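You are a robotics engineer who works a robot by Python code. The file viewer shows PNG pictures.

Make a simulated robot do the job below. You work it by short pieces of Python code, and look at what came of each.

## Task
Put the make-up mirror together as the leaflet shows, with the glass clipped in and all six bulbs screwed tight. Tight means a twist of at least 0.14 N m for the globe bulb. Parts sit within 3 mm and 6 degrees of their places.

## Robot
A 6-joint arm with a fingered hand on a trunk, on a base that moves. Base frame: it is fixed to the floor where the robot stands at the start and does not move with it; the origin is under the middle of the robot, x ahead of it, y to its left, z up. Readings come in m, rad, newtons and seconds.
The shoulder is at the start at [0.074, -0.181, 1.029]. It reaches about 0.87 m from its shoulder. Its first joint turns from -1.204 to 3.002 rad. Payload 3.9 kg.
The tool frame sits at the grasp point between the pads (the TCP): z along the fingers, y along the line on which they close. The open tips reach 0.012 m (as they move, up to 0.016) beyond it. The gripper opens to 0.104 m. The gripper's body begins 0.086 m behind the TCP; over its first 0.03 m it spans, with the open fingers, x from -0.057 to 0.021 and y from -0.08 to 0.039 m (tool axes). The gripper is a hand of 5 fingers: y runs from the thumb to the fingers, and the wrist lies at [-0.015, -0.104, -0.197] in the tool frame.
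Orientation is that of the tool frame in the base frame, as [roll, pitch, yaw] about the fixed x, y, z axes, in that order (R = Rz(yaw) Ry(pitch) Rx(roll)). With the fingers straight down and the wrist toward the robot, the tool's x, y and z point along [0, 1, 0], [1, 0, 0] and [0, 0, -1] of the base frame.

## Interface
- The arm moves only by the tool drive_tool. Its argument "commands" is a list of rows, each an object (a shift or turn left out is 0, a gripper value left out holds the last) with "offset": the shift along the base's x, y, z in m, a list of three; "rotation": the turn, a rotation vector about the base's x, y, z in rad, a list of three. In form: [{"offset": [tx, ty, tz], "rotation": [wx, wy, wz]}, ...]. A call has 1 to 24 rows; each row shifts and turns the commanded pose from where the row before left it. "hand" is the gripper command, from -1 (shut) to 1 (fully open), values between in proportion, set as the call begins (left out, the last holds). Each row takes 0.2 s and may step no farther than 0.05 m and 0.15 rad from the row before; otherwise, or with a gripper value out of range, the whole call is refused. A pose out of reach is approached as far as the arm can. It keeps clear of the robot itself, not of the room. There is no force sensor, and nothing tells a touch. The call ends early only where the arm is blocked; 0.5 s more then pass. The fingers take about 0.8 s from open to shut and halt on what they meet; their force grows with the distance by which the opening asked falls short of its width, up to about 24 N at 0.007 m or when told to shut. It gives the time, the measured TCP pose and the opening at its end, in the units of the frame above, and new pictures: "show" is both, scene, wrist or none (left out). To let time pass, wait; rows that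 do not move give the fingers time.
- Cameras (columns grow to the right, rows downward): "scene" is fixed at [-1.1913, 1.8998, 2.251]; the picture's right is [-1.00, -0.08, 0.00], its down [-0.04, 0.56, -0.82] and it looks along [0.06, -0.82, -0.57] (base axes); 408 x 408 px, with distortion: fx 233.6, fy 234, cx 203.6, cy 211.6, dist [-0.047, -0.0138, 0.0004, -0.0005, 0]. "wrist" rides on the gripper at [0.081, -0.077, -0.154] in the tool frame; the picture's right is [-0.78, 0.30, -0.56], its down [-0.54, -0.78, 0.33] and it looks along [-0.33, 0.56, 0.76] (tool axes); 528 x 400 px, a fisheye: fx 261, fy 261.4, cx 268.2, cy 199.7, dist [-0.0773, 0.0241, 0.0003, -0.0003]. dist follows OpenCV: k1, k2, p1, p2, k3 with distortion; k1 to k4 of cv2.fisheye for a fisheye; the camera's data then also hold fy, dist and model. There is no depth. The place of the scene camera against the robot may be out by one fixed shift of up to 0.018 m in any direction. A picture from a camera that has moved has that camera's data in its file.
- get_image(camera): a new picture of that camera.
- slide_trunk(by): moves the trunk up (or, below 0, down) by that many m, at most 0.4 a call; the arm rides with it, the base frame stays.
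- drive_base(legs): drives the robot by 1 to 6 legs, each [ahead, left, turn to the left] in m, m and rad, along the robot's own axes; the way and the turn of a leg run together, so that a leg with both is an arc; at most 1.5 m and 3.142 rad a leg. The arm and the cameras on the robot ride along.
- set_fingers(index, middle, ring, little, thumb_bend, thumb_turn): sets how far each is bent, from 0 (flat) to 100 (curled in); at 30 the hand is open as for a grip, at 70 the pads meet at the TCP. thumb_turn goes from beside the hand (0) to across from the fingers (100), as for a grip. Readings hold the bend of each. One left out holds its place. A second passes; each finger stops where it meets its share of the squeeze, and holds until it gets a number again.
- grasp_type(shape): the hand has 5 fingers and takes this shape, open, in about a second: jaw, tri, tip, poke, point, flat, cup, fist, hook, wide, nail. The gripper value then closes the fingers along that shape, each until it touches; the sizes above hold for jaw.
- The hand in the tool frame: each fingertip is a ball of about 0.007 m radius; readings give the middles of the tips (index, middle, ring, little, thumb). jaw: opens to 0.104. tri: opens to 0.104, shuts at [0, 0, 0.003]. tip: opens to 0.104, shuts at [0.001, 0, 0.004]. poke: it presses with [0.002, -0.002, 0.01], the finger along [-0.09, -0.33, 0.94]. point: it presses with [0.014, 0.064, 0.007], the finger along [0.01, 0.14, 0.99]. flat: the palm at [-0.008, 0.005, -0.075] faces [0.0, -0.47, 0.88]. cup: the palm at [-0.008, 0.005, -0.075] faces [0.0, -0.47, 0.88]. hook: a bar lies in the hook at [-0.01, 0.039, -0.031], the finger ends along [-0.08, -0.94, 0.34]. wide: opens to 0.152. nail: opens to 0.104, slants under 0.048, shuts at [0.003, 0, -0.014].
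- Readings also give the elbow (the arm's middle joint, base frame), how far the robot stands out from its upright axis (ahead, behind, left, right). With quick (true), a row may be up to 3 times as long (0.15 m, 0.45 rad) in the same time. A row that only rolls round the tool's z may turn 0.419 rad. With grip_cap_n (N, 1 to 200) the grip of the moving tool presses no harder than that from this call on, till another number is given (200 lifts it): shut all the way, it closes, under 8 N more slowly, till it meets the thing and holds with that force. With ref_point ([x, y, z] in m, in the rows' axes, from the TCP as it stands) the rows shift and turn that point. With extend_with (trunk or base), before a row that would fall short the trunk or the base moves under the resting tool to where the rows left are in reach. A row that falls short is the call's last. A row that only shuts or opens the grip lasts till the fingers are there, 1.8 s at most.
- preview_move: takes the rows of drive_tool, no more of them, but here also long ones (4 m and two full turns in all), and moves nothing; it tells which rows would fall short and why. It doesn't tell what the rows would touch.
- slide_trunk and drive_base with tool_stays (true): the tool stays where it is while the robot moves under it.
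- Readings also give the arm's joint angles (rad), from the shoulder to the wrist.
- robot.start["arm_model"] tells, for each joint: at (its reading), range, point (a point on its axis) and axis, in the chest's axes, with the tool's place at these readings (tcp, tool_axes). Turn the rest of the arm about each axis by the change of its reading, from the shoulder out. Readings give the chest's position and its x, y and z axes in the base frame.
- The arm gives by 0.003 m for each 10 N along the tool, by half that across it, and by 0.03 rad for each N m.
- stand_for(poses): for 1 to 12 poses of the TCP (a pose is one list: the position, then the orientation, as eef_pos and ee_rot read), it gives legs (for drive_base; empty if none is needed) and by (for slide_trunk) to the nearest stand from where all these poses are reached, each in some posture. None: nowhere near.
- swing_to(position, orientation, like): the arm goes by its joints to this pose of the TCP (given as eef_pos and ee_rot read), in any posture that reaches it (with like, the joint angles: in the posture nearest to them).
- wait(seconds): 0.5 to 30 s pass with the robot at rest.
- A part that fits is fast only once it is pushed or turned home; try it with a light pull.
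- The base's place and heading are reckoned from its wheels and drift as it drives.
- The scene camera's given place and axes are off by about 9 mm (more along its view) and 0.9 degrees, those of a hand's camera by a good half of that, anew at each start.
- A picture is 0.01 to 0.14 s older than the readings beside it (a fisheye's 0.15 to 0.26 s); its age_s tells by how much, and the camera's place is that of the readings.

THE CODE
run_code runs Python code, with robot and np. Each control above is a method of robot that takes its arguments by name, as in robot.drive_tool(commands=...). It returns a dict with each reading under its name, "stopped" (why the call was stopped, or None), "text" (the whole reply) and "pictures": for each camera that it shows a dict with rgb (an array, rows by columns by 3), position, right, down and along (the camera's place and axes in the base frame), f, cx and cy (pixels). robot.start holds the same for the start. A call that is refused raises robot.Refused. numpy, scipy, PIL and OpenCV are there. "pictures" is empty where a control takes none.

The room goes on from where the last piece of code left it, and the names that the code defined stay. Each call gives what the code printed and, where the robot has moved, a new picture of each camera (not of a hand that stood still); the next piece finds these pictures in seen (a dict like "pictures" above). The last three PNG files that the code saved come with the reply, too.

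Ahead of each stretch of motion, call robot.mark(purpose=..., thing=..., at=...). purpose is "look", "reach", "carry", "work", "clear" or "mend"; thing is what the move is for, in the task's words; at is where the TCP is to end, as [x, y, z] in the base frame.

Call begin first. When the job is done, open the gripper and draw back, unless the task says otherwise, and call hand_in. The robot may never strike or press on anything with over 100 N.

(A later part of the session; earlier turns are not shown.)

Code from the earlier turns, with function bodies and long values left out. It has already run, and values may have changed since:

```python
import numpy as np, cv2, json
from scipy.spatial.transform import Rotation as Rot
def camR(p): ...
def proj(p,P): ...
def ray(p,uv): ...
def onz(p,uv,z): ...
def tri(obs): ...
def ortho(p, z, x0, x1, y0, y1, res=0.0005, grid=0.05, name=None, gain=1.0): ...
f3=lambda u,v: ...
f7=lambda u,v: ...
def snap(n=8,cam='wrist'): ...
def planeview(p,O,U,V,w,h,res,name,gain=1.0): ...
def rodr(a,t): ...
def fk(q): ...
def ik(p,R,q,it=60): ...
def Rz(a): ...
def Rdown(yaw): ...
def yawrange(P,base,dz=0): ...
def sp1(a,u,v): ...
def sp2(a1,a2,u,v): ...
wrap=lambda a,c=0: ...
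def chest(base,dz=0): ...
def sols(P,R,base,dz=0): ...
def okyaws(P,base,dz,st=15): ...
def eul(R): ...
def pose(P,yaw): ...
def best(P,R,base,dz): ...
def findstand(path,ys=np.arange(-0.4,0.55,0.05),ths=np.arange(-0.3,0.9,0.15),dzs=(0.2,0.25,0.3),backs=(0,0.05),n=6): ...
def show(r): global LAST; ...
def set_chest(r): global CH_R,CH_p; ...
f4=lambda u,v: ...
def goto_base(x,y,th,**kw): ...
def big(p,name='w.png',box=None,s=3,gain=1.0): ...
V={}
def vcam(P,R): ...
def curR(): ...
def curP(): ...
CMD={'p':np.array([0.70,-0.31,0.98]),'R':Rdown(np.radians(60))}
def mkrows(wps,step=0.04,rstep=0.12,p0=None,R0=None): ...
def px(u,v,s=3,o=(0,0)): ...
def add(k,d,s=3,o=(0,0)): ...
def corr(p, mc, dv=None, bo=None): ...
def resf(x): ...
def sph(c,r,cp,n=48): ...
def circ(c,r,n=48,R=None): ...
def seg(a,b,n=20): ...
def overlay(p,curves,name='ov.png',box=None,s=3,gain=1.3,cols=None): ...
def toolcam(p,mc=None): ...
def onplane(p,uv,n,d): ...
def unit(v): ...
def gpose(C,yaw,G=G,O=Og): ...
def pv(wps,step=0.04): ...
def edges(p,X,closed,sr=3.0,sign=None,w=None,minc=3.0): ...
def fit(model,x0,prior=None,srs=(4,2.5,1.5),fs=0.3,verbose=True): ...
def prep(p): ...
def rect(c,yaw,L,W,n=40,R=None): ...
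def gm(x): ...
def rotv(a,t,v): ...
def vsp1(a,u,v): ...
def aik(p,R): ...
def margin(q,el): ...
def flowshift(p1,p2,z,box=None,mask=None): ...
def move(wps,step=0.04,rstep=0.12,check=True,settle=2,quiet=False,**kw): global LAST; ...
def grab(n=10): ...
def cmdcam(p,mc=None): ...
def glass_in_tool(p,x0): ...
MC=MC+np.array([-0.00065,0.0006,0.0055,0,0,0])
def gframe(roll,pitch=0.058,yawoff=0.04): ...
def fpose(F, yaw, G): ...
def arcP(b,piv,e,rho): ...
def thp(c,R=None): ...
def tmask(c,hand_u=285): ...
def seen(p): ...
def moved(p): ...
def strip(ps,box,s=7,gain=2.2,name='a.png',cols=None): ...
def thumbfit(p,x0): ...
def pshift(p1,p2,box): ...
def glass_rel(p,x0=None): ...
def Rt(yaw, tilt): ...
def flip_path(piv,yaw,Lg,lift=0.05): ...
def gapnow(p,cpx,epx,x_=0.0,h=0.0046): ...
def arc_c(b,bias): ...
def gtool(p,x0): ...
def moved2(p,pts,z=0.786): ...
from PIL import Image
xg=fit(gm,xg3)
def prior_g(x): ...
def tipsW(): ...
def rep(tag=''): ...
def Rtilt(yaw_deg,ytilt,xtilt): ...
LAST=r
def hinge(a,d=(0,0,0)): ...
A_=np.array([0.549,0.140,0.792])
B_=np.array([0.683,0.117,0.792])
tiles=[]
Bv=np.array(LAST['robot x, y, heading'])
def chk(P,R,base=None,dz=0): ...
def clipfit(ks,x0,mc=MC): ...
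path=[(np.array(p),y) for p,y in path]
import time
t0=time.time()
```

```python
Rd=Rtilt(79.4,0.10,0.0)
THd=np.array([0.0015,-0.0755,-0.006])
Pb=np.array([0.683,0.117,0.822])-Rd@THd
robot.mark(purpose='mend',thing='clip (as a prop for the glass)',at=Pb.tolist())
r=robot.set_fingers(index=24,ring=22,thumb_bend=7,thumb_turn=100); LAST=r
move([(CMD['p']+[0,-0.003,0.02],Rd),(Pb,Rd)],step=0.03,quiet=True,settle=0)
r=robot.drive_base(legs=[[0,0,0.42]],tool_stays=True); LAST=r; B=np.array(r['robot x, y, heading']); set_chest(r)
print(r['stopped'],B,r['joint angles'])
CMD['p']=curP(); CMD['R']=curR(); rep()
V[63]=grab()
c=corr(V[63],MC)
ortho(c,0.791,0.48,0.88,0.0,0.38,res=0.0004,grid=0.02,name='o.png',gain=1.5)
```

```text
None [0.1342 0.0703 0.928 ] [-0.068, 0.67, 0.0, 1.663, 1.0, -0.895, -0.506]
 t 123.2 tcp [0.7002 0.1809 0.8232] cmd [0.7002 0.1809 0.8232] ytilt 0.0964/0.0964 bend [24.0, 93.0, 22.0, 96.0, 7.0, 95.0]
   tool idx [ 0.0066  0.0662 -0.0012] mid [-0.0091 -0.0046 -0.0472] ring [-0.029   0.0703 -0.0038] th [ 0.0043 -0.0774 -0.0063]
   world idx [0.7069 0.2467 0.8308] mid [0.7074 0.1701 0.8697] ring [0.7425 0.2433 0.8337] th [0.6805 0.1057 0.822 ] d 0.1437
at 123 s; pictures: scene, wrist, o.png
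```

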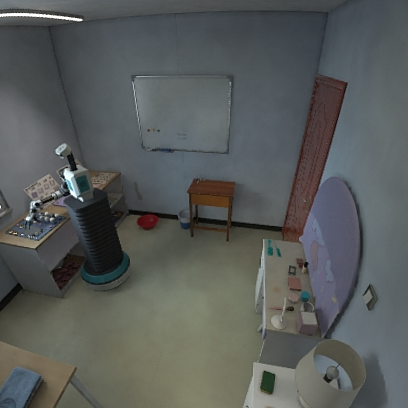

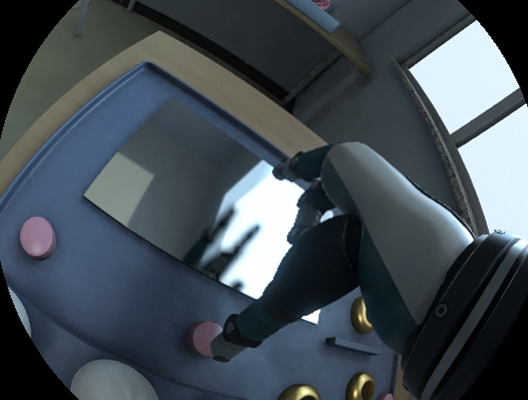

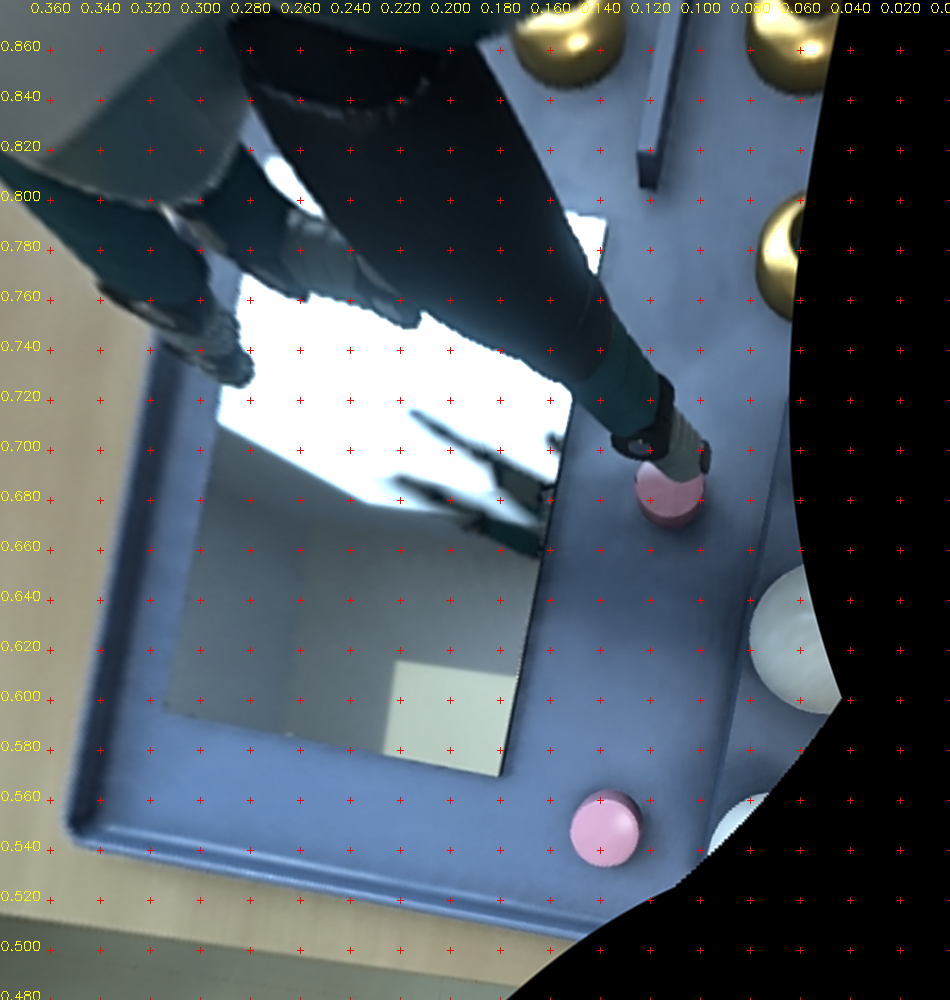

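```python
from scipy.optimize import least_squares
from scipy import ndimage as ndi
def pinkcont(p,c,Q,which='top',rad=34,up=4):
    u,v=proj(c,Q)[0]; im=np.asarray(p['rgb'],np.float32); pad=np.pad(im,((60,60),(60,60),(0,0)))
    u0,v0=int(u)-rad,int(v)-rad
    t=cv2.resize(pad[v0+60:v0+60+2*rad,u0+60:u0+60+2*rad],None,fx=up,fy=up,interpolation=cv2.INTER_CUBIC)
    if which=='top':
        f=t[...,0]; m0=(t[...,0]-t[...,1]>12)&(t[...,0]>0.8*np.percentile(f[(t[...,0]-t[...,1]>12)],70))
        hi=np.median(f[m0]); m=(f>0.5*(hi+0.5*hi))&(t[...,0]>t[...,1]-2)&(t[...,0]>t[...,2]-25)
    else:
        f=(t[...,0]-t[...,1])/(t.sum(2)+1); m=f>0.0
    lab,n=ndi.label(m); k=np.argmax(ndi.sum(m,lab,range(1,n+1)))+1; m=ndi.binary_fill_holes(lab==k)
    cn=max(cv2.findContours(m.astype(np.uint8),cv2.RETR_EXTERNAL,cv2.CHAIN_APPROX_NONE)[0],key=len)[:,0,:].astype(float)
    return (cn[::3]+0.5)/up-0.5+[u0,v0]
def topfit(items,x0,fixz=None,fixr=None):
    def f(x):
        z=x[2] if fixz is None else fixz; r=x[3] if fixr is None else fixr
        return np.concatenate([np.linalg.norm(onz(c,uv,z)[:,:2]-x[:2],axis=1)-r for c,uv in items])*1000
    s=least_squares(f,x0,loss='cauchy',f_scale=0.3,x_scale=0.001); return s.x,np.median(np.abs(s.fun))
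for nm,Q,ks in (('B',[0.680,0.110,0.797],[3,4,8,22]),('A',[0.546,0.132,0.797],[3,4,8,22])):
    its=[]
    for k in ks:
        c=corr(V[k],MC); its.append((c,pinkcont(V[k],c,np.array(Q))))
    print(nm,topfit(its,Q+[0.0135]), [np.round(topfit([it],Q+[0.0135],fixz=0.797)[0],4) for it in its])
# height from the side band in close views
for k,Q in ((8,[0.680,0.110,0.797]),(22,[0.680,0.110,0.797]),(36,[0.680,0.115,0.797]),(63,[0.550,0.138,0.797])):
    c=corr(V[k],MC); x,_=topfit([(c,pinkcont(V[k],c,np.array(Q)))],Q+[0.0135],fixz=0.797)
    uv=pinkcont(V[k],c,np.array(Q),'all'); d=unit(c['position'][:2]-x[:2]); hs=[]
    for z in np.arange(0.780,0.794,0.0002):
        W=onz(c,uv,z)[:,:2]-x[:2]; hs.append((abs((W@d).max()-x[3]),z))
    print(k,x,'bottom z',round(min(hs)[1],4))
```

```text
B (array([0.6833, 0.111 , 0.7975, 0.0128]), np.float64(0.2781590229608078)) [array([0.6835, 0.1115, 0.797 , 0.0128]), array([0.6835, 0.111 , 0.7967, 0.0129]), array([0.6832, 0.1107, 0.7975, 0.0128]), array([0.6846, 0.1101, 0.7971, 0.0129])]
A (array([0.5483, 0.1336, 0.7975, 0.0129]), np.float64(0.24792656994621942)) [array([0.5477, 0.1339, 0.797 , 0.0129]), array([0.5478, 0.134 , 0.797 , 0.0129]), array([0.5482, 0.1334, 0.797 , 0.0129]), array([0.549 , 0.1334, 0.797 , 0.013 ])]
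8 [0.6832 0.1107 0.7975 0.0128] bottom z 0.786
22 [0.6846 0.1101 0.7971 0.0129] bottom z 0.7846
36 [0.6843 0.1156 0.797  0.0129] bottom z 0.7842
63 [0.5494 0.1374 0.7951 0.0129] bottom z 0.7848
at 123 s; pictures: none, as the robot has not moved
```

```python
Rd=Rtilt(79.2,0.10,0.0); THd=np.array([0.0025,-0.0770,-0.0063])
def tp(x,y,z): return (np.array([x,y,z])-Rd@THd,Rd)
robot.mark(purpose='work',thing='clip (as a prop for the glass)',at=tp(0.718,0.1345,0.7995)[0].tolist())
move([tp(0.684,0.112,0.807),tp(0.684,0.112,0.7995)],step=0.015,quiet=True,settle=1); rep('on B')
move([tp(0.718,0.1345,0.7995)],step=0.012,quiet=True,settle=1); rep('dragged')
robot.mark(purpose='reach',thing='clip (as a pusher for the glass)',at=tp(0.5494,0.1374,0.7995)[0].tolist())
move([tp(0.718,0.1345,0.812),tp(0.68,0.138,0.82),tp(0.57,0.140,0.82),tp(0.5494,0.1374,0.812)],step=0.04,quiet=True); rep('over A')
V[64]=grab()
c=corr(V[64],MC)
ortho(c,0.791,0.48,0.84,0.04,0.36,res=0.0004,grid=0.02,name='o.png',gain=1.5)
```

```text
on B t 124.4 tcp [0.7003 0.1882 0.8018] cmd [0.7009 0.1874 0.8009] ytilt 0.0875/0.1000 bend [24.0, 93.0, 22.0, 96.0, 8.0, 95.0]
   tool idx [ 0.0066  0.0662 -0.0012] mid [-0.0091 -0.0046 -0.0472] ring [-0.029   0.0703 -0.0038] th [ 0.0031 -0.0768 -0.0057]
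   world idx [0.7064 0.2541 0.8088] mid [0.7077 0.1779 0.8484] ring [0.7421 0.2511 0.8116] th [0.6825 0.1132 0.8008] d 0.1431
dragged t 126.0 tcp [0.7343 0.2122 0.8017] cmd [0.7349 0.2099 0.8009] ytilt 0.0875/0.1000 bend [24.0, 93.0, 22.0, 96.0, 0.0, 98.0]
   tool idx [ 0.0066  0.0662 -0.0012] mid [-0.0091 -0.0046 -0.0472] ring [-0.029   0.0703 -0.0038] th [-0.0062 -0.0748 -0.0064]
   world idx [0.7406 0.2781 0.8087] mid [0.7416 0.2019 0.8483] ring [0.7762 0.275  0.8116] th [0.7259 0.1373 0.8015] d 0.1417
over A t 128.5 tcp [0.5653 0.2165 0.8141] cmd [0.5663 0.2128 0.8134] ytilt 0.0945/0.1000 bend [24.0, 93.0, 22.0, 96.0, 0.0, 99.0]
   tool idx [ 0.0066  0.0662 -0.0012] mid [-0.0091 -0.0046 -0.0472] ring [-0.029   0.0703 -0.0038] th [-0.0076 -0.0709 -0.0053]
   world idx [0.5713 0.2823 0.8216] mid [0.5726 0.2059 0.8606] ring [0.607  0.2794 0.8245] th [0.5593 0.1453 0.8127] d 0.1379
at 128 s; pictures: scene, wrist, o.png
```

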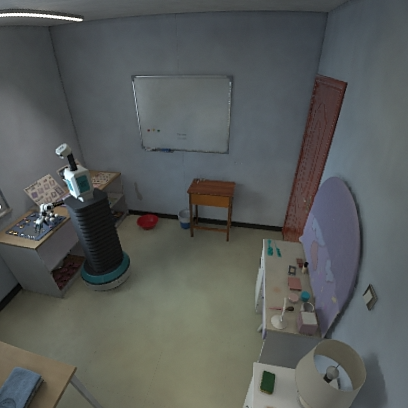

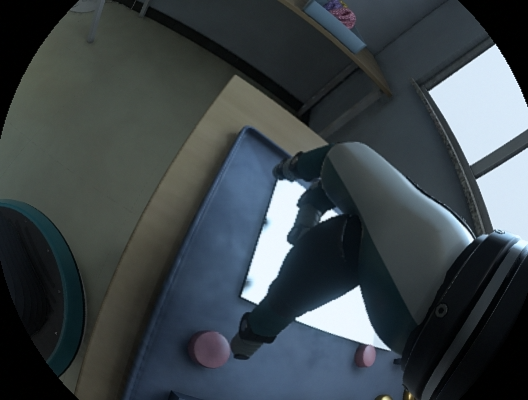

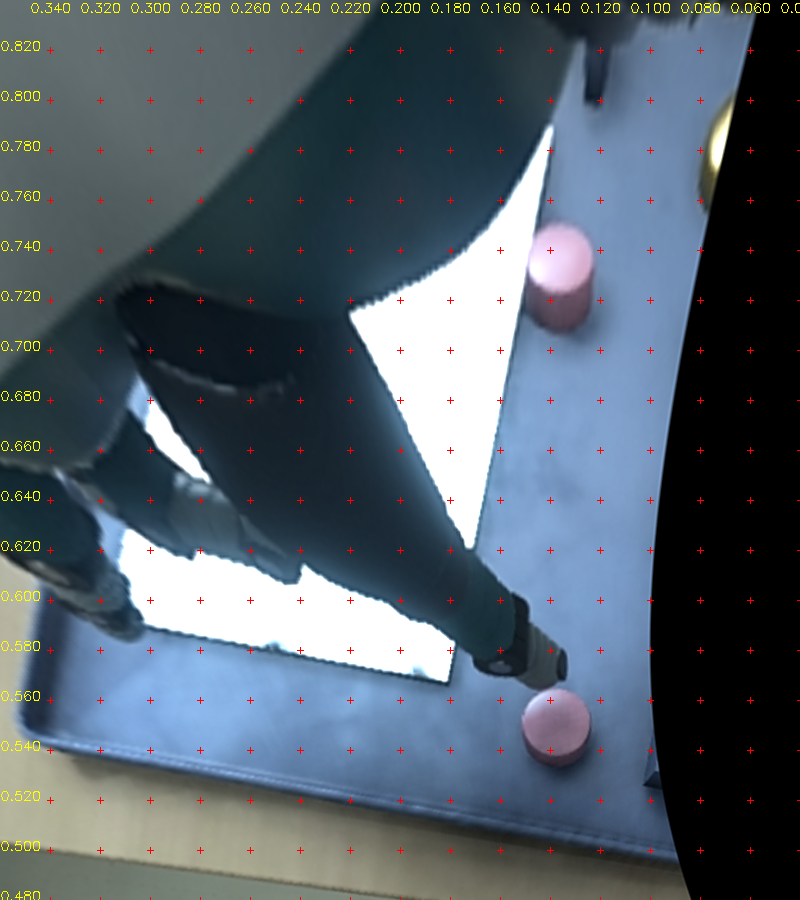

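```python
THd=np.array([-0.0072,-0.0715,-0.0054])
off=np.array([0.0,0.002,0.0])   # measured TCP runs ~2-3 mm left of the command here
robot.mark(purpose='work',thing='clip (as a pusher for the glass)',at=tp(0.545,0.176,0.7995)[0].tolist())
move([tp(0.549,0.135,0.806),tp(0.549,0.135,0.7995)],step=0.015,quiet=True,settle=1); rep('on A')
move([tp(0.5455,0.175,0.7995)],step=0.012,quiet=True,settle=1); rep('dragged')
R80=Rdown(np.radians(79.2))
robot.mark(purpose='reach',thing='clip (as a pusher for the glass)',at=[0.545,0.178,0.797])
move([tp(0.5455,0.175,0.815),(np.array([0.548,0.20,0.845]),R80)],step=0.04,quiet=True,settle=0)
r=robot.grasp_type(shape='tri'); LAST=r; rep('tri'); print(LAST['fingertips'])
V[65]=grab()
c=corr(V[65],MC)
ortho(c,0.791,0.48,0.84,0.04,0.36,res=0.0004,grid=0.02,name='o.png',gain=1.5)
```

```text
on A t 129.2 tcp [0.5561 0.2101 0.8035] cmd [0.5554 0.2068 0.8013] ytilt 0.0935/0.1000 bend [24.0, 93.0, 22.0, 96.0, 0.0, 100.0]
   tool idx [ 0.0066  0.0662 -0.0012] mid [-0.0091 -0.0046 -0.0472] ring [-0.029   0.0703 -0.0038] th [-0.0089 -0.0719 -0.0053]
   world idx [0.5621 0.276  0.8109] mid [0.5633 0.1995 0.8501] ring [0.5978 0.273  0.8139] th [0.5512 0.1376 0.8021] d 0.139
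dragged t 130.6 tcp [0.5506 0.247  0.8019] cmd [0.5519 0.2468 0.8013] ytilt 0.0885/0.1000 bend [24.0, 93.0, 22.0, 96.0, 0.0, 100.0]
   tool idx [ 0.0066  0.0662 -0.0012] mid [-0.0091 -0.0046 -0.0472] ring [-0.029   0.0703 -0.0038] th [-0.0137 -0.0744 -0.0081]
   world idx [0.5566 0.3129 0.809 ] mid [0.558  0.2367 0.8485] ring [0.5923 0.3099 0.8118] th [0.5499 0.1709 0.8034] d 0.1422
tri t 132.6 tcp [0.5476 0.2022 0.8446] cmd [0.548 0.2   0.845] ytilt 0.0016/0.0000 bend [30.0, 34.0, 92.0, 96.0, 9.0, 98.0]
   tool idx [0.0089 0.0584 0.0024] mid [-0.0097  0.0541  0.0039] ring [-0.0254 -0.0079 -0.0512] th [-0.0008 -0.06    0.0011]
   world idx [0.55   0.2612 0.8423] mid [0.5674 0.2535 0.8408] ring [0.571  0.1895 0.8958] th [0.537  0.1431 0.8434] d 0.1188
[[0.0089, 0.0584, 0.0024], [-0.0097, 0.0541, 0.0039], [-0.0254, -0.0079, -0.0512], [-0.0363, -0.0077, -0.061], [-0.0008, -0.06, 0.0011]]
at 133 s; pictures: scene, wrist, o.png
```

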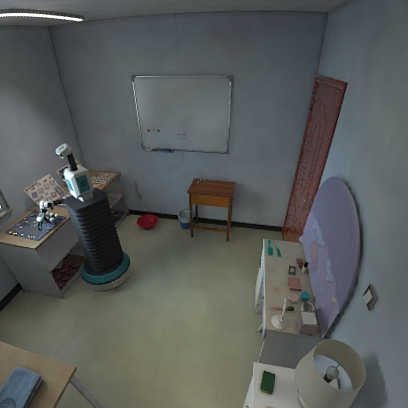

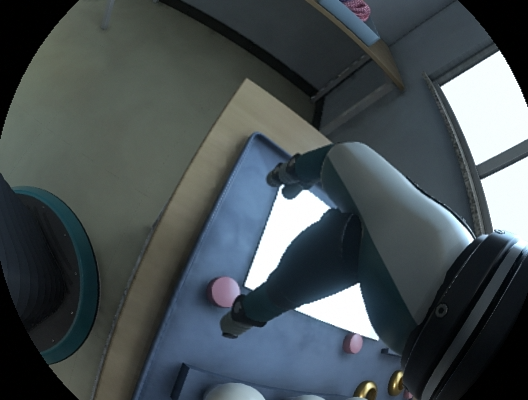

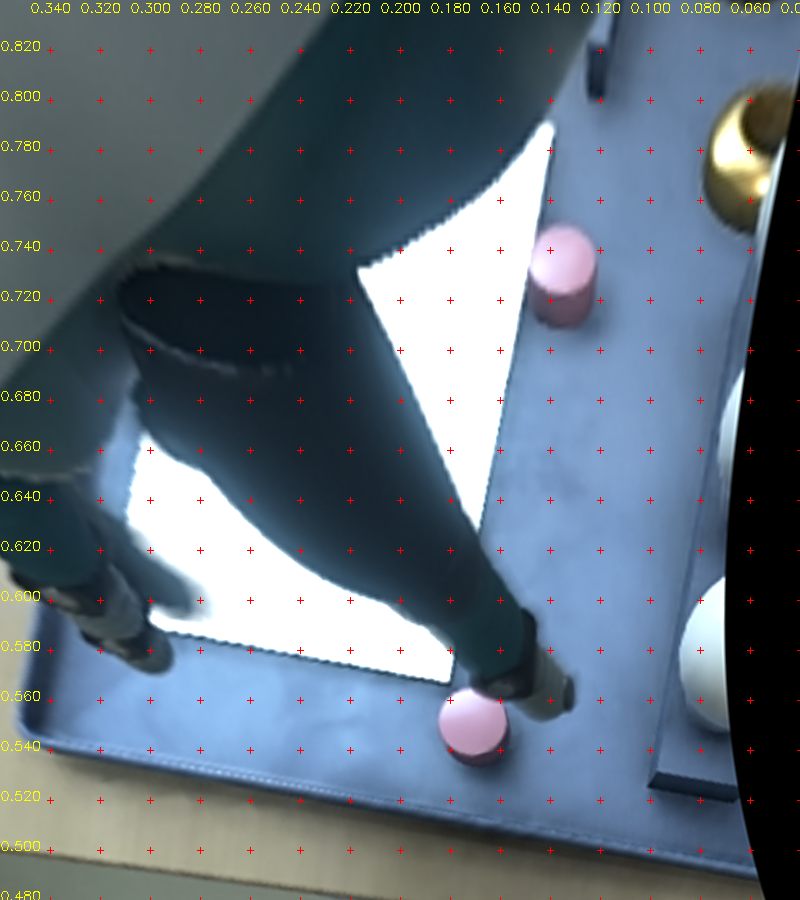

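```python
c=corr(V[65],MC); Q=[0.549,0.170,0.797]
xA,e=topfit([(c,pinkcont(V[65],c,np.array(Q)))],Q+[0.013],fixz=0.797); print(xA,e)
c=cmdcam(V[65]); xAc,e=topfit([(c,pinkcont(V[65],c,np.array(Q)))],Q+[0.013],fixz=0.797); print('in command frame',xAc,e)
RA=Rtilt(84,0.0,0.02)
move([(np.array([xAc[0],xAc[1],0.812]),RA)],step=0.012,quiet=True,hand=-0.22,settle=3); rep('above A'); print(LAST['finger_gap'])
V[66]=grab()
c=cmdcam(V[66]); W=CMD['p']+np.array(LAST['fingertips'])@CMD['R'].T
overlay(c,[circ(np.array([xAc[0],xAc[1],0.797]),0.013),sph(W[0],0.0063,c['position']),sph(W[1],0.0063,c['position']),sph(W[4],0.0076,c['position'])],'ov.png',box=(170,170,330,330),s=6,gain=1.6)
```

```text
[0.5488 0.1703 0.7968 0.0126] 0.32897656539291037
in command frame [0.5497 0.1695 0.7994 0.0126] 0.32904731581701474
above A t 136.7 tcp [0.5491 0.1702 0.8137] cmd [0.5497 0.1695 0.812 ] ytilt 0.0004/0.0000 bend [55.0, 55.0, 95.0, 96.0, 54.0, 100.0]
   tool idx [0.0086 0.0263 0.004 ] mid [-0.0087  0.0276  0.0029] ring [-0.0246 -0.0067 -0.0553] th [-0.0002 -0.0281  0.0025]
   world idx [0.5434 0.1973 0.8098] mid [0.5607 0.1967 0.8107] ring [0.5737 0.1607 0.8686] th [0.5462 0.1423 0.8112] d 0.0551
0.0404
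at 137 s; pictures: scene, wrist, ov.png
```

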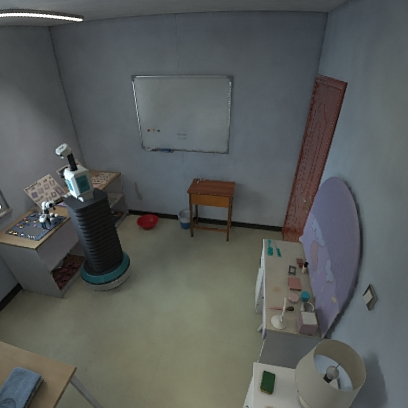

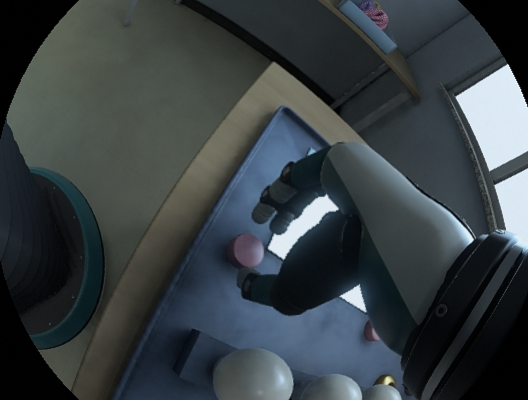

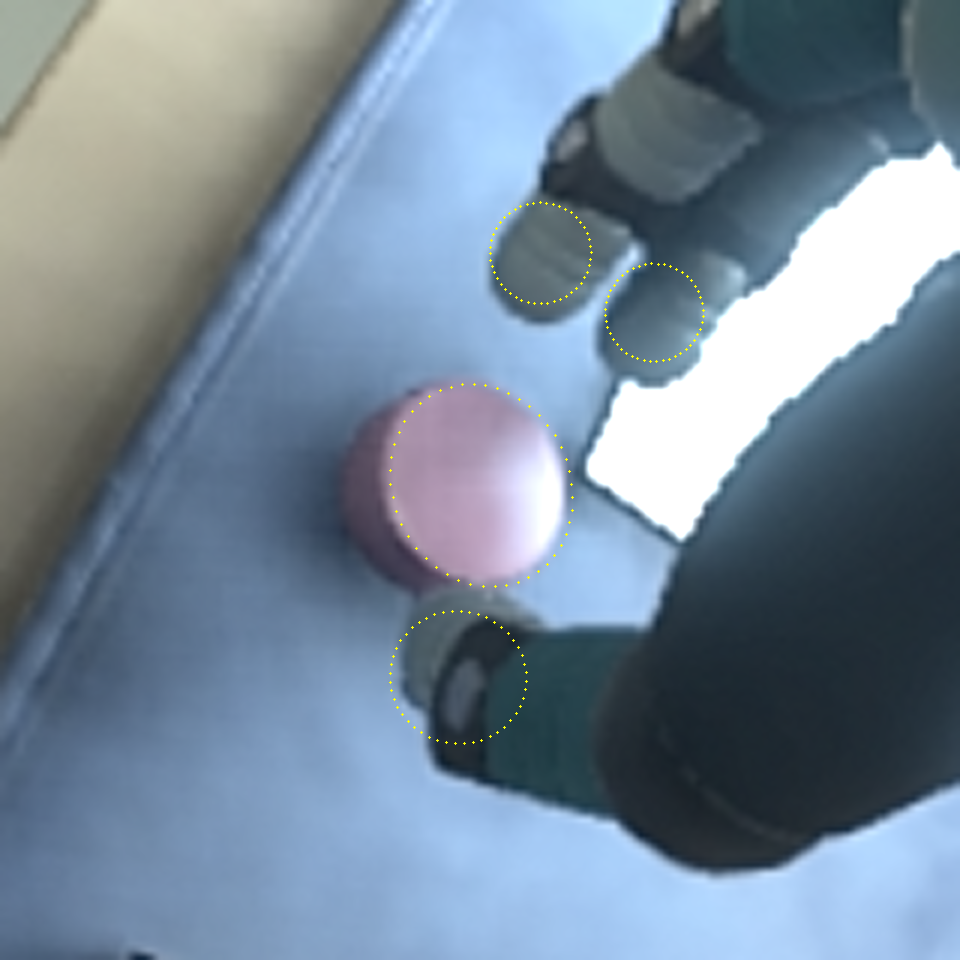

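```python
Pg=np.array([0.549,0.170,0.7952])
move([(Pg,RA)],step=0.009,quiet=True,settle=1); rep('down')
move([(Pg,RA)],quiet=True,settle=3,hand=-1,grip_cap_n=200); rep('closed'); print(LAST['finger_gap'])
V[67]=grab()
robot.mark(purpose='carry',thing='clip (as a pusher for the glass)',at=[0.817,0.168,0.797])
move([(Pg+[0,0.002,0.012],RA),(np.array([0.60,0.185,0.822]),RA)],step=0.025,quiet=True); rep('lifted'); print(LAST['finger_gap'])
V[68]=grab()
strip([V[67],V[68]],(170,170,330,330),s=5,gain=1.6,name='a.png')
```

```text
down t 137.4 tcp [0.5484 0.1725 0.7964] cmd [0.549  0.17   0.7952] ytilt 0.0016/0.0000 bend [54.0, 54.0, 95.0, 96.0, 54.0, 100.0]
   tool idx [0.0086 0.0263 0.004 ] mid [-0.0086  0.0289  0.0033] ring [-0.0246 -0.0067 -0.0553] th [-0.0002 -0.0281  0.0025]
   world idx [0.5427 0.1996 0.7926] mid [0.5601 0.2003 0.793 ] ring [0.573  0.1629 0.8513] th [0.5455 0.1446 0.7939] d 0.0551
closed t 138.9 tcp [0.547  0.1713 0.7952] cmd [0.549  0.17   0.7952] ytilt 0.0004/0.0000 bend [68.0, 63.0, 98.0, 99.0, 63.0, 100.0]
   tool idx [0.0098 0.0105 0.0024] mid [-0.0098  0.0161  0.0048] ring [-0.025  -0.0078 -0.0594] th [ 0.0012 -0.0173  0.0032]
   world idx [0.5384 0.1828 0.793 ] mid [0.5584 0.1862 0.7903] ring [0.5719 0.1607 0.8542] th [0.5438 0.1542 0.792 ] d 0.0291
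0.0157
lifted t 140.3 tcp [0.5997 0.1883 0.8222] cmd [0.6   0.185 0.822] ytilt 0.0004/0.0000 bend [67.0, 63.0, 100.0, 100.0, 63.0, 100.0]
   tool idx [0.0086 0.0107 0.0041] mid [-0.0091  0.0169  0.0047] ring [-0.0253 -0.0048 -0.066 ] th [ 0.0012 -0.0173  0.0032]
   world idx [0.5923 0.1999 0.8183] mid [0.6105 0.2041 0.8174] ring [0.6254 0.1806 0.8878] th [0.5965 0.1712 0.819 ] d 0.029
0.015
at 140 s; pictures: scene, wrist, a.png
```

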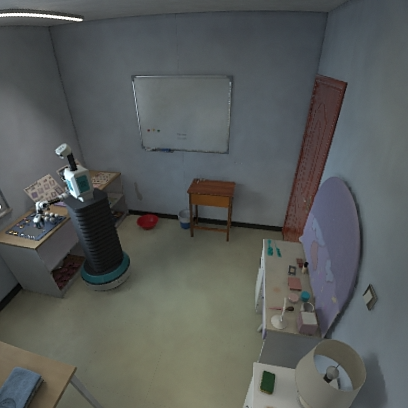

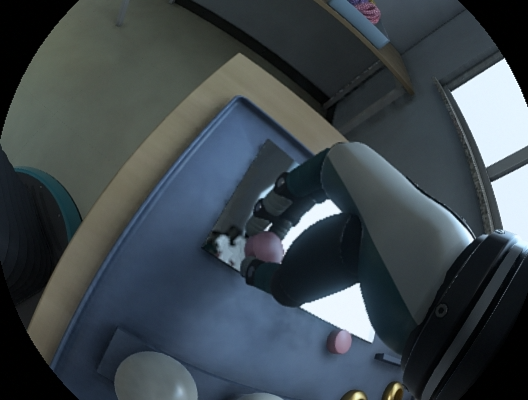

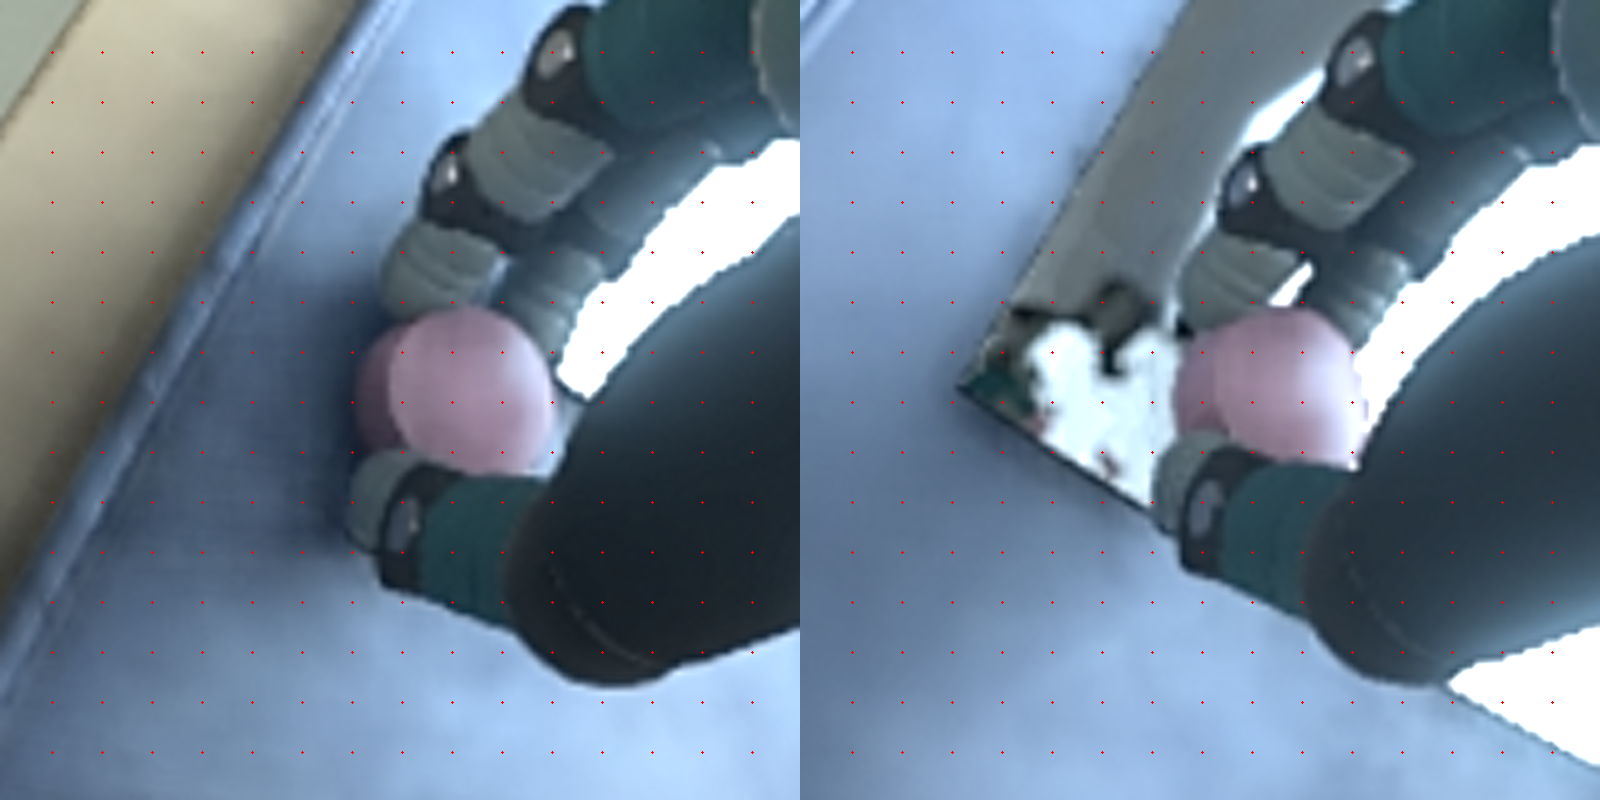

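```python
def cyl_model(cam,r,h):
    def model(x):
        R=Rot.from_rotvec([x[3],x[4],0]).as_matrix(); ct=np.array(x[:3]); ax=R[:,2]   # tool z is down: bottom = top + h*ax
        top=circ(ct,r,72,R); bot=circ(ct+h*ax,r,72,R)
        return top,bot,ct,ax
    return model
def heldclip(p,x0,utop,ubot,r=0.0129,h=0.0122):
    cam=toolcam(p); prep(cam) if 'g' not in cam else None
    m=cyl_model(cam,r,h)
    def model(x):
        top,bot,ct,ax=m(x); return [(cam,top,True,dict(use=utop)),(cam,bot,True,dict(use=ubot))]
    x=fit(model,x0); top,bot,ct,ax=m(x)
    return x,cam,top,bot
ang=np.degrees(np.linspace(0,2*np.pi,72,endpoint=False))
def sector(a,b): return ((ang-a)%360)<=((b-a)%360)
for k,nm in ((67,'a.png'),(68,'b.png')):
    p=V[k]; prep(p)
    x,cam,top,bot=heldclip(p,[-0.004,0.0,-0.002,0,0],sector(-35,235),sector(-35,15))
    print(k,x,'tilt deg',np.degrees(x[3:]))
    T=np.array(p['tips'])
    overlay(cam,[top,bot,sph(T[0],0.0063,cam['position']),sph(T[1],0.0063,cam['position']),sph(T[4],0.0076,cam['position'])],nm,box=(220,200,310,290),s=10,gain=1.6)
```

```text
fit n 62 med px 0.129 inl 0.92
67 [-0.0024 -0.0011 -0.002  -0.0437 -0.1042] tilt deg [-2.5048 -5.9683]
fit n 60 med px 0.2 inl 0.85
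68 [-0.0034 -0.0006 -0.0056  0.1083 -0.047 ] tilt deg [ 6.2064 -2.6949]
at 140 s; pictures: a.png, b.png
```

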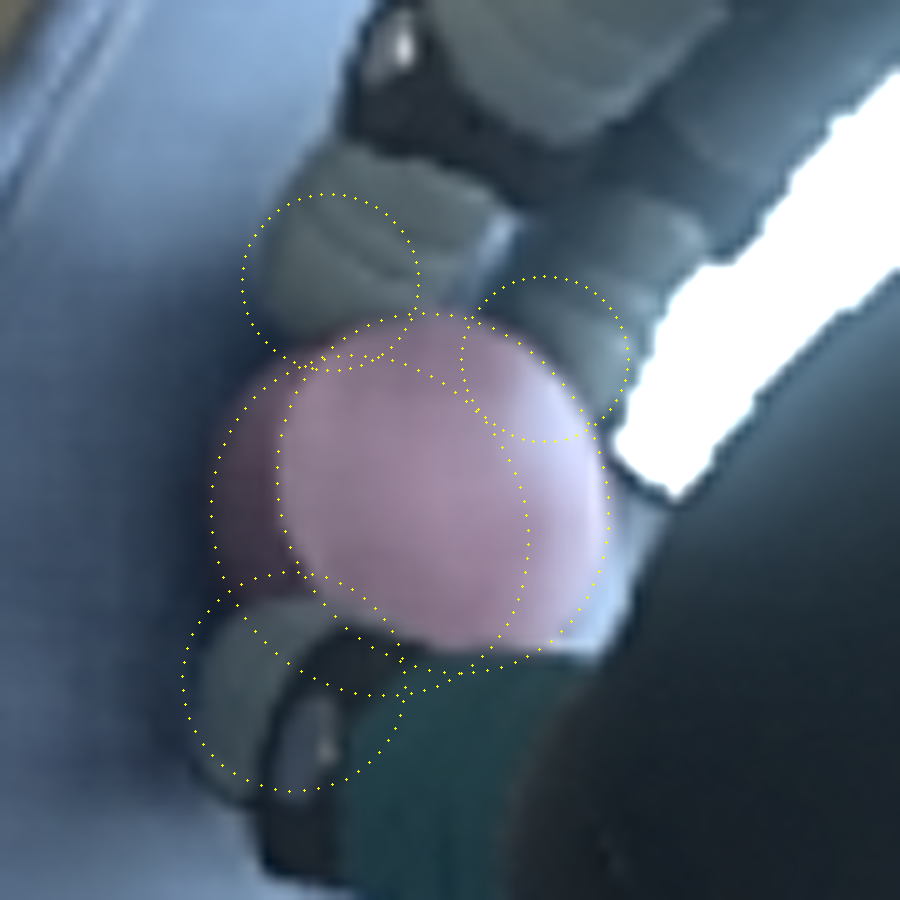

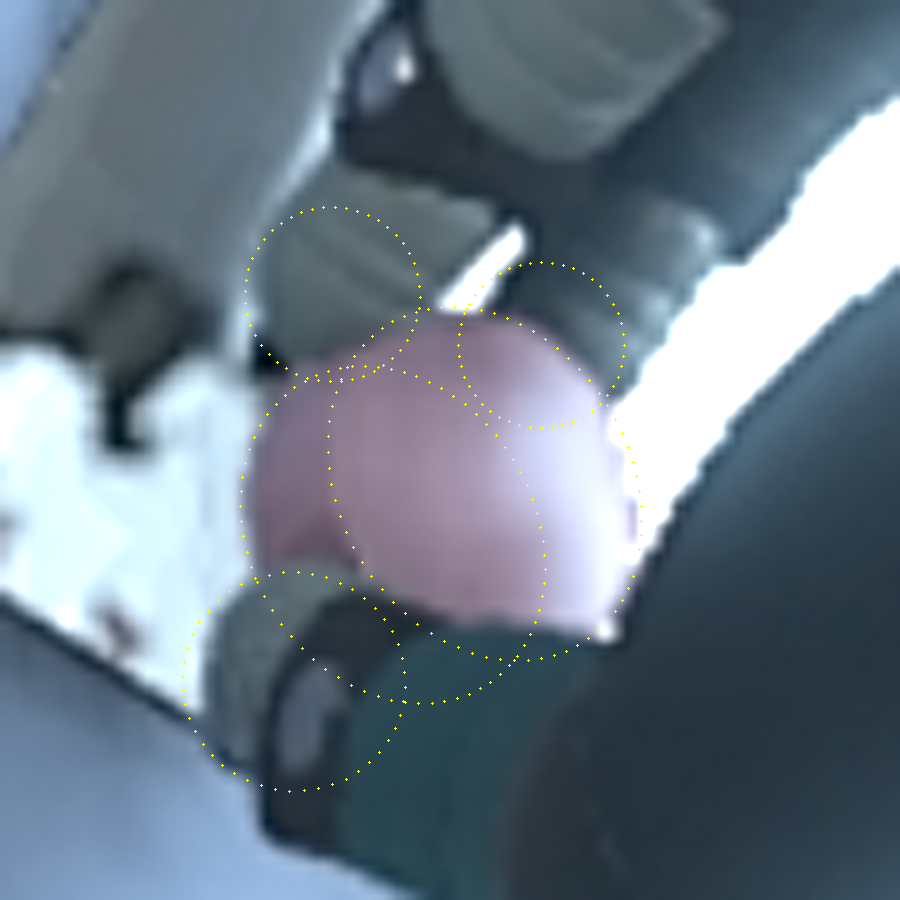

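```python
RP=Rdown(np.radians(72))
Ps=np.array([0.8175,0.1725,0.7958])
move([(np.array([0.78,0.178,0.824]),RP),(Ps+[0,0,0.012],RP),(Ps,RP)],step=0.04,quiet=True,settle=1); rep('set')
V[69]=grab()
move([(Ps,RP)],quiet=True,settle=1,hand=-0.32); rep('open'); print(LAST['finger_gap'])
V[70]=grab()
strip([V[69],V[70]],(170,170,330,330),s=5,gain=1.6,name='a.png')
c=cmdcam(V[70]); ortho(c,0.7885,0.48,0.90,0.08,0.36,res=0.0004,grid=0.02,name='o.png',gain=1.5)
```

```text
set t 142.6 tcp [0.8176 0.1756 0.7953] cmd [0.8175 0.1725 0.7958] ytilt 0.0026/0.0000 bend [71.0, 64.0, 100.0, 100.0, 65.0, 100.0]
   tool idx [0.0086 0.0057 0.0026] mid [-0.0098  0.016   0.003 ] ring [-0.0248 -0.0033 -0.066 ] th [ 0.0005 -0.0138  0.0022]
   world idx [0.8112 0.1837 0.7927] mid [0.8318 0.1878 0.7924] ring [0.8401 0.1647 0.8613] th [0.8129 0.1626 0.7931] d 0.0211
open t 144.2 tcp [0.8176 0.175  0.7944] cmd [0.8175 0.1725 0.7958] ytilt 0.0026/0.0000 bend [67.0, 58.0, 97.0, 98.0, 62.0, 100.0]
   tool idx [0.008  0.0141 0.0008] mid [-0.0083  0.0244  0.0027] ring [-0.0248 -0.0071 -0.0589] th [ 0.0026 -0.0057 -0.002 ]
   world idx [0.8143 0.1909 0.7936] mid [0.833  0.1957 0.7918] ring [0.839  0.1605 0.8533] th [0.8134 0.1704 0.7964] d 0.0207
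0.0306
at 144 s; pictures: scene, wrist, a.png, o.png
```

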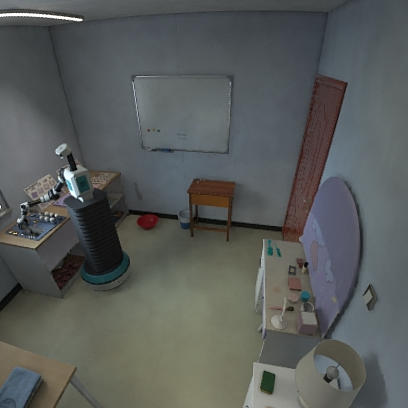

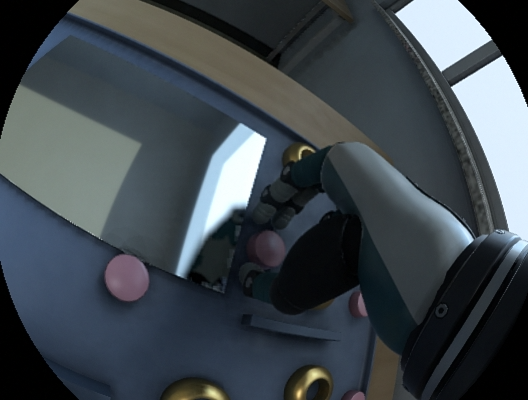

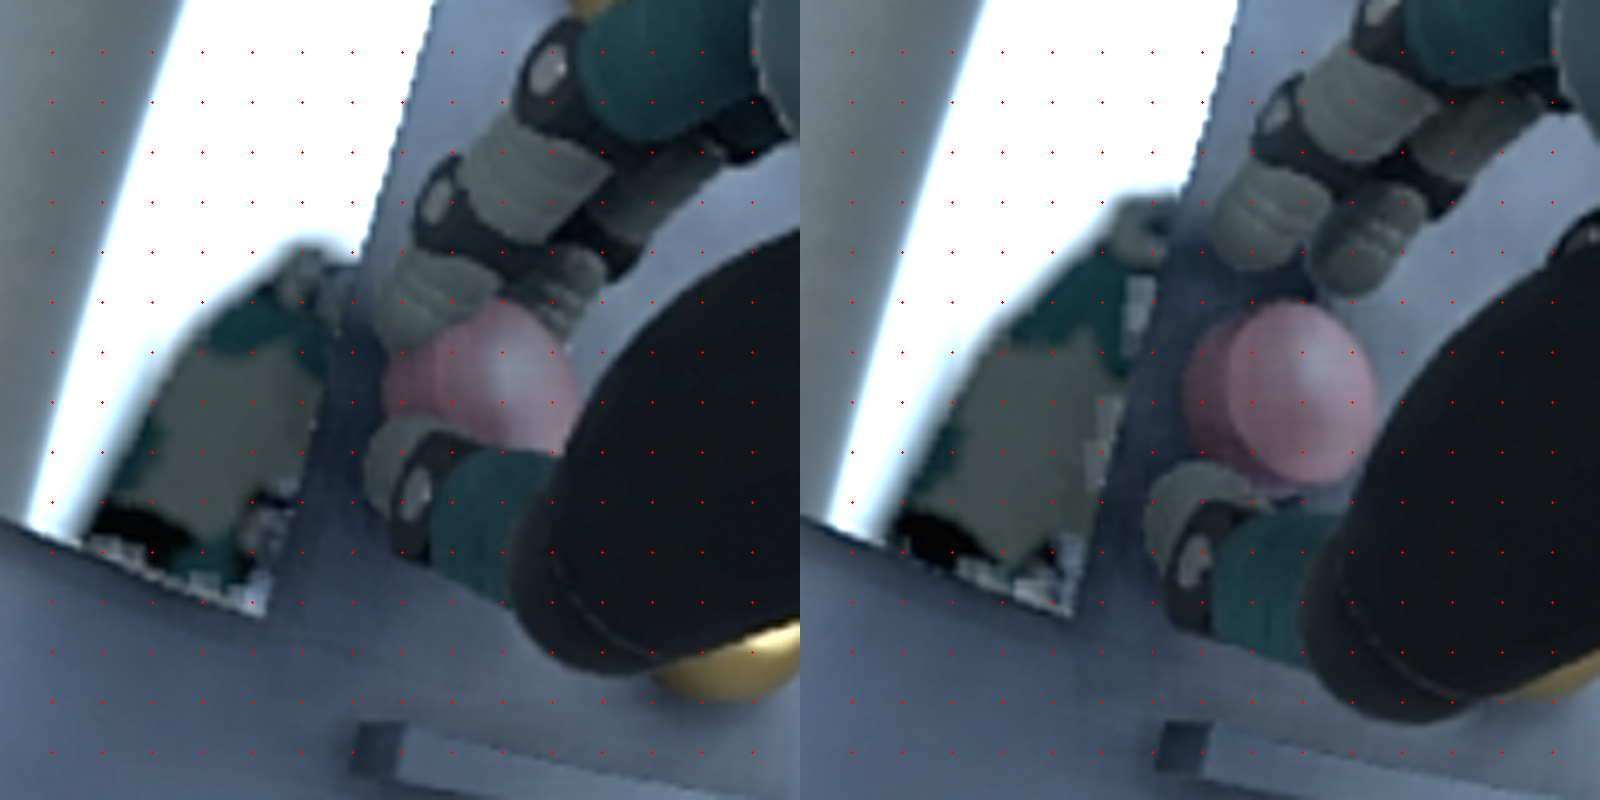

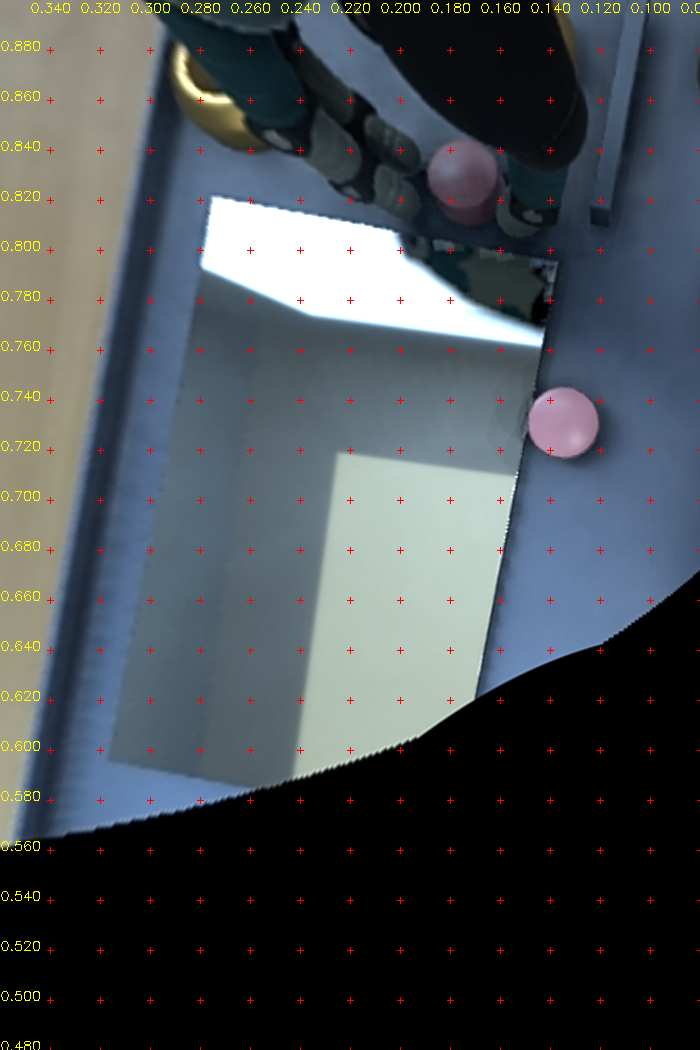

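```python
def clip_tool(p,x0,utop,ubot,tilt=False,r=0.0129,h=0.0122,name=None,box=(220,200,310,290)):
    prep(p); cam=toolcam(p); m=cyl_model(cam,r,h)
    def ex(x): return np.r_[x,0,0] if not tilt else x
    def model(x):
        top,bot,ct,ax=m(ex(x)); return [(cam,top,True,dict(use=utop)),(cam,bot,True,dict(use=ubot))]
    x=ex(fit(model,x0)); top,bot,ct,ax=m(x)
    if name: overlay(cam,[top,bot],name,box=box,s=10,gain=2.0)
    return x
x=clip_tool(V[70],[-0.005,0,-0.002],sector(0,359),sector(-70,30),name='a.png'); print('clip top centre in tool',x)
print('->cmd frame',CMD['p']+CMD['R']@x[:3],' meas frame',curP()+curR()@x[:3])
def glassfit(p,x0,cam=None,z=None):
    c=cmdcam(p) if cam is None else cam
    def model(x): return [(c,rect(np.array([x[0],x[1],x[2] if z is None else z]),x[3],0.228,0.138),True,{})]
    return fit(model,x0,srs=(5,3,1.5)),c
xg,c=glassfit(V[70],[0.6945,0.2265,0.790,np.radians(-10.6)]); print(xg,np.degrees(xg[3]))
overlay(c,[rect(xg[:3],xg[3],0.228,0.138)],'b.png',s=2)
Q=[0.730,0.135,0.797]; xB,e=topfit([(c,pinkcont(V[70],c,np.array(Q)))],Q+[0.013],fixr=0.0128); print('B',xB,e)
```

```text
fit n 86 med px 0.224 inl 0.87
clip top centre in tool [-0.0069  0.002  -0.0016  0.      0.    ]
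->cmd frame [0.8247 0.1723 0.7974]  meas frame [0.8248 0.1748 0.796 ]
Traceback (most recent call last):
  File "code98", line 15, in <module>
    xg,c=glassfit(V[70],[0.6945,0.2265,0.790,np.radians(-10.6)]); print(xg,np.degrees(xg[3]))
         ~~~~~~~~^^^^^^^^^^^^^^^^^^^^^^^^^^^^^^^^^^^^^^^^^^^^^^^
  File "code98", line 14, in glassfit
    return fit(model,x0,srs=(5,3,1.5)),c
           ~~~^^^^^^^^^^^^^^^^^^^^^^^^
  File "code29", line 32, in fit
    kw=dict(kw); use=kw.pop('use',None); i,e,n,st=edges(c,X,cl,sr,**kw)
                                                  ~~~~~^^^^^^^^^^^^^^^^
  File "code29", line 16, in edges
    pts=uv[:,None,:]+o*t[:,None,:]+ss[None,:,None]*n[:,None,:]
                                   ~~~~~~~~~~~~~~~^~~~~~~~~~~~
ValueError: operands could not be broadcast together with shapes (1,97,1) (4,1,2,3)
at 144 s; pictures: a.png
```

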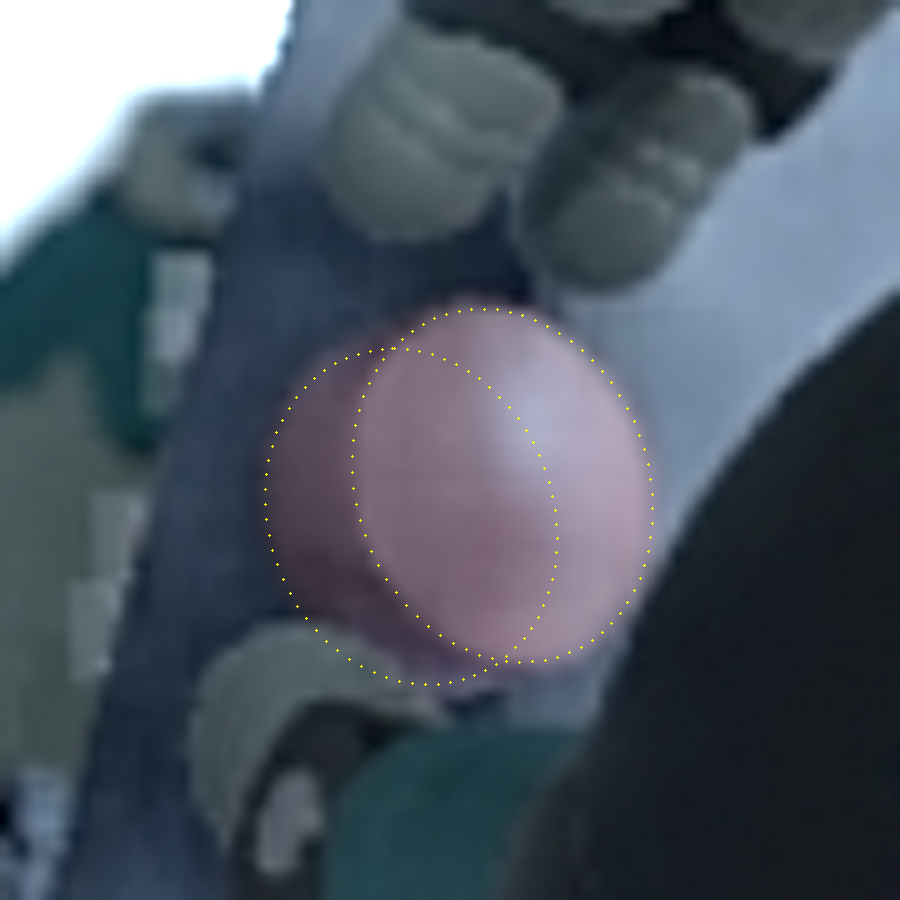

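```python
def glassfit(p,x0,cam=None,z=None,srs=(5,3,1.5)):
    c=cmdcam(p) if cam is None else cam
    def model(x): return [(c,s,False,{}) for s in rect(np.array([x[0],x[1],x[2] if z is None else z]),x[3],0.228,0.138)]
    return fit(model,x0,srs=srs),c
xg,c=glassfit(V[70],[0.6945,0.2265,0.790,np.radians(-10.6)]); print(xg,np.degrees(xg[3]))
overlay(c,rect(xg[:3],xg[3],0.228,0.138),'b.png',s=2)
Q=[0.730,0.135,0.797]; xB,e=topfit([(c,pinkcont(V[70],c,np.array(Q)))],Q+[0.013],fixr=0.0128); print('B',xB,e)
for k in (63,64,65,68):
    xx,cc=glassfit(V[k],[0.6945,0.2265,0.790,np.radians(-10.6)],z=0.7895); print(k,xx,np.degrees(xx[3]))
c=cmdcam(V[68]); ortho(c,0.786,0.47,0.63,0.10,0.38,res=0.00025,grid=0.01,name='o.png',gain=1.4)
```

```text
fit n 112 med px 0.128 inl 0.92
[ 0.6952  0.2261  0.7905 -0.1883] -10.789758379128433
B [0.7308 0.1342 0.7988 0.013 ] 0.05295317116406004
fit n 108 med px 0.128 inl 0.92
63 [ 0.6937  0.2268  0.7904 -0.1894] -10.84942922190738
fit n 90 med px 0.126 inl 0.87
64 [ 0.6934  0.2266  0.7943 -0.1843] -10.558533252808134
fit n 88 med px 0.126 inl 0.82
65 [ 0.6936  0.2271  0.789  -0.1855] -10.630299717138886
fit n 92 med px 0.168 inl 0.84
68 [ 0.6919  0.2253  0.791  -0.184 ] -10.544095287754542
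at 144 s; pictures: b.png, o.png
```

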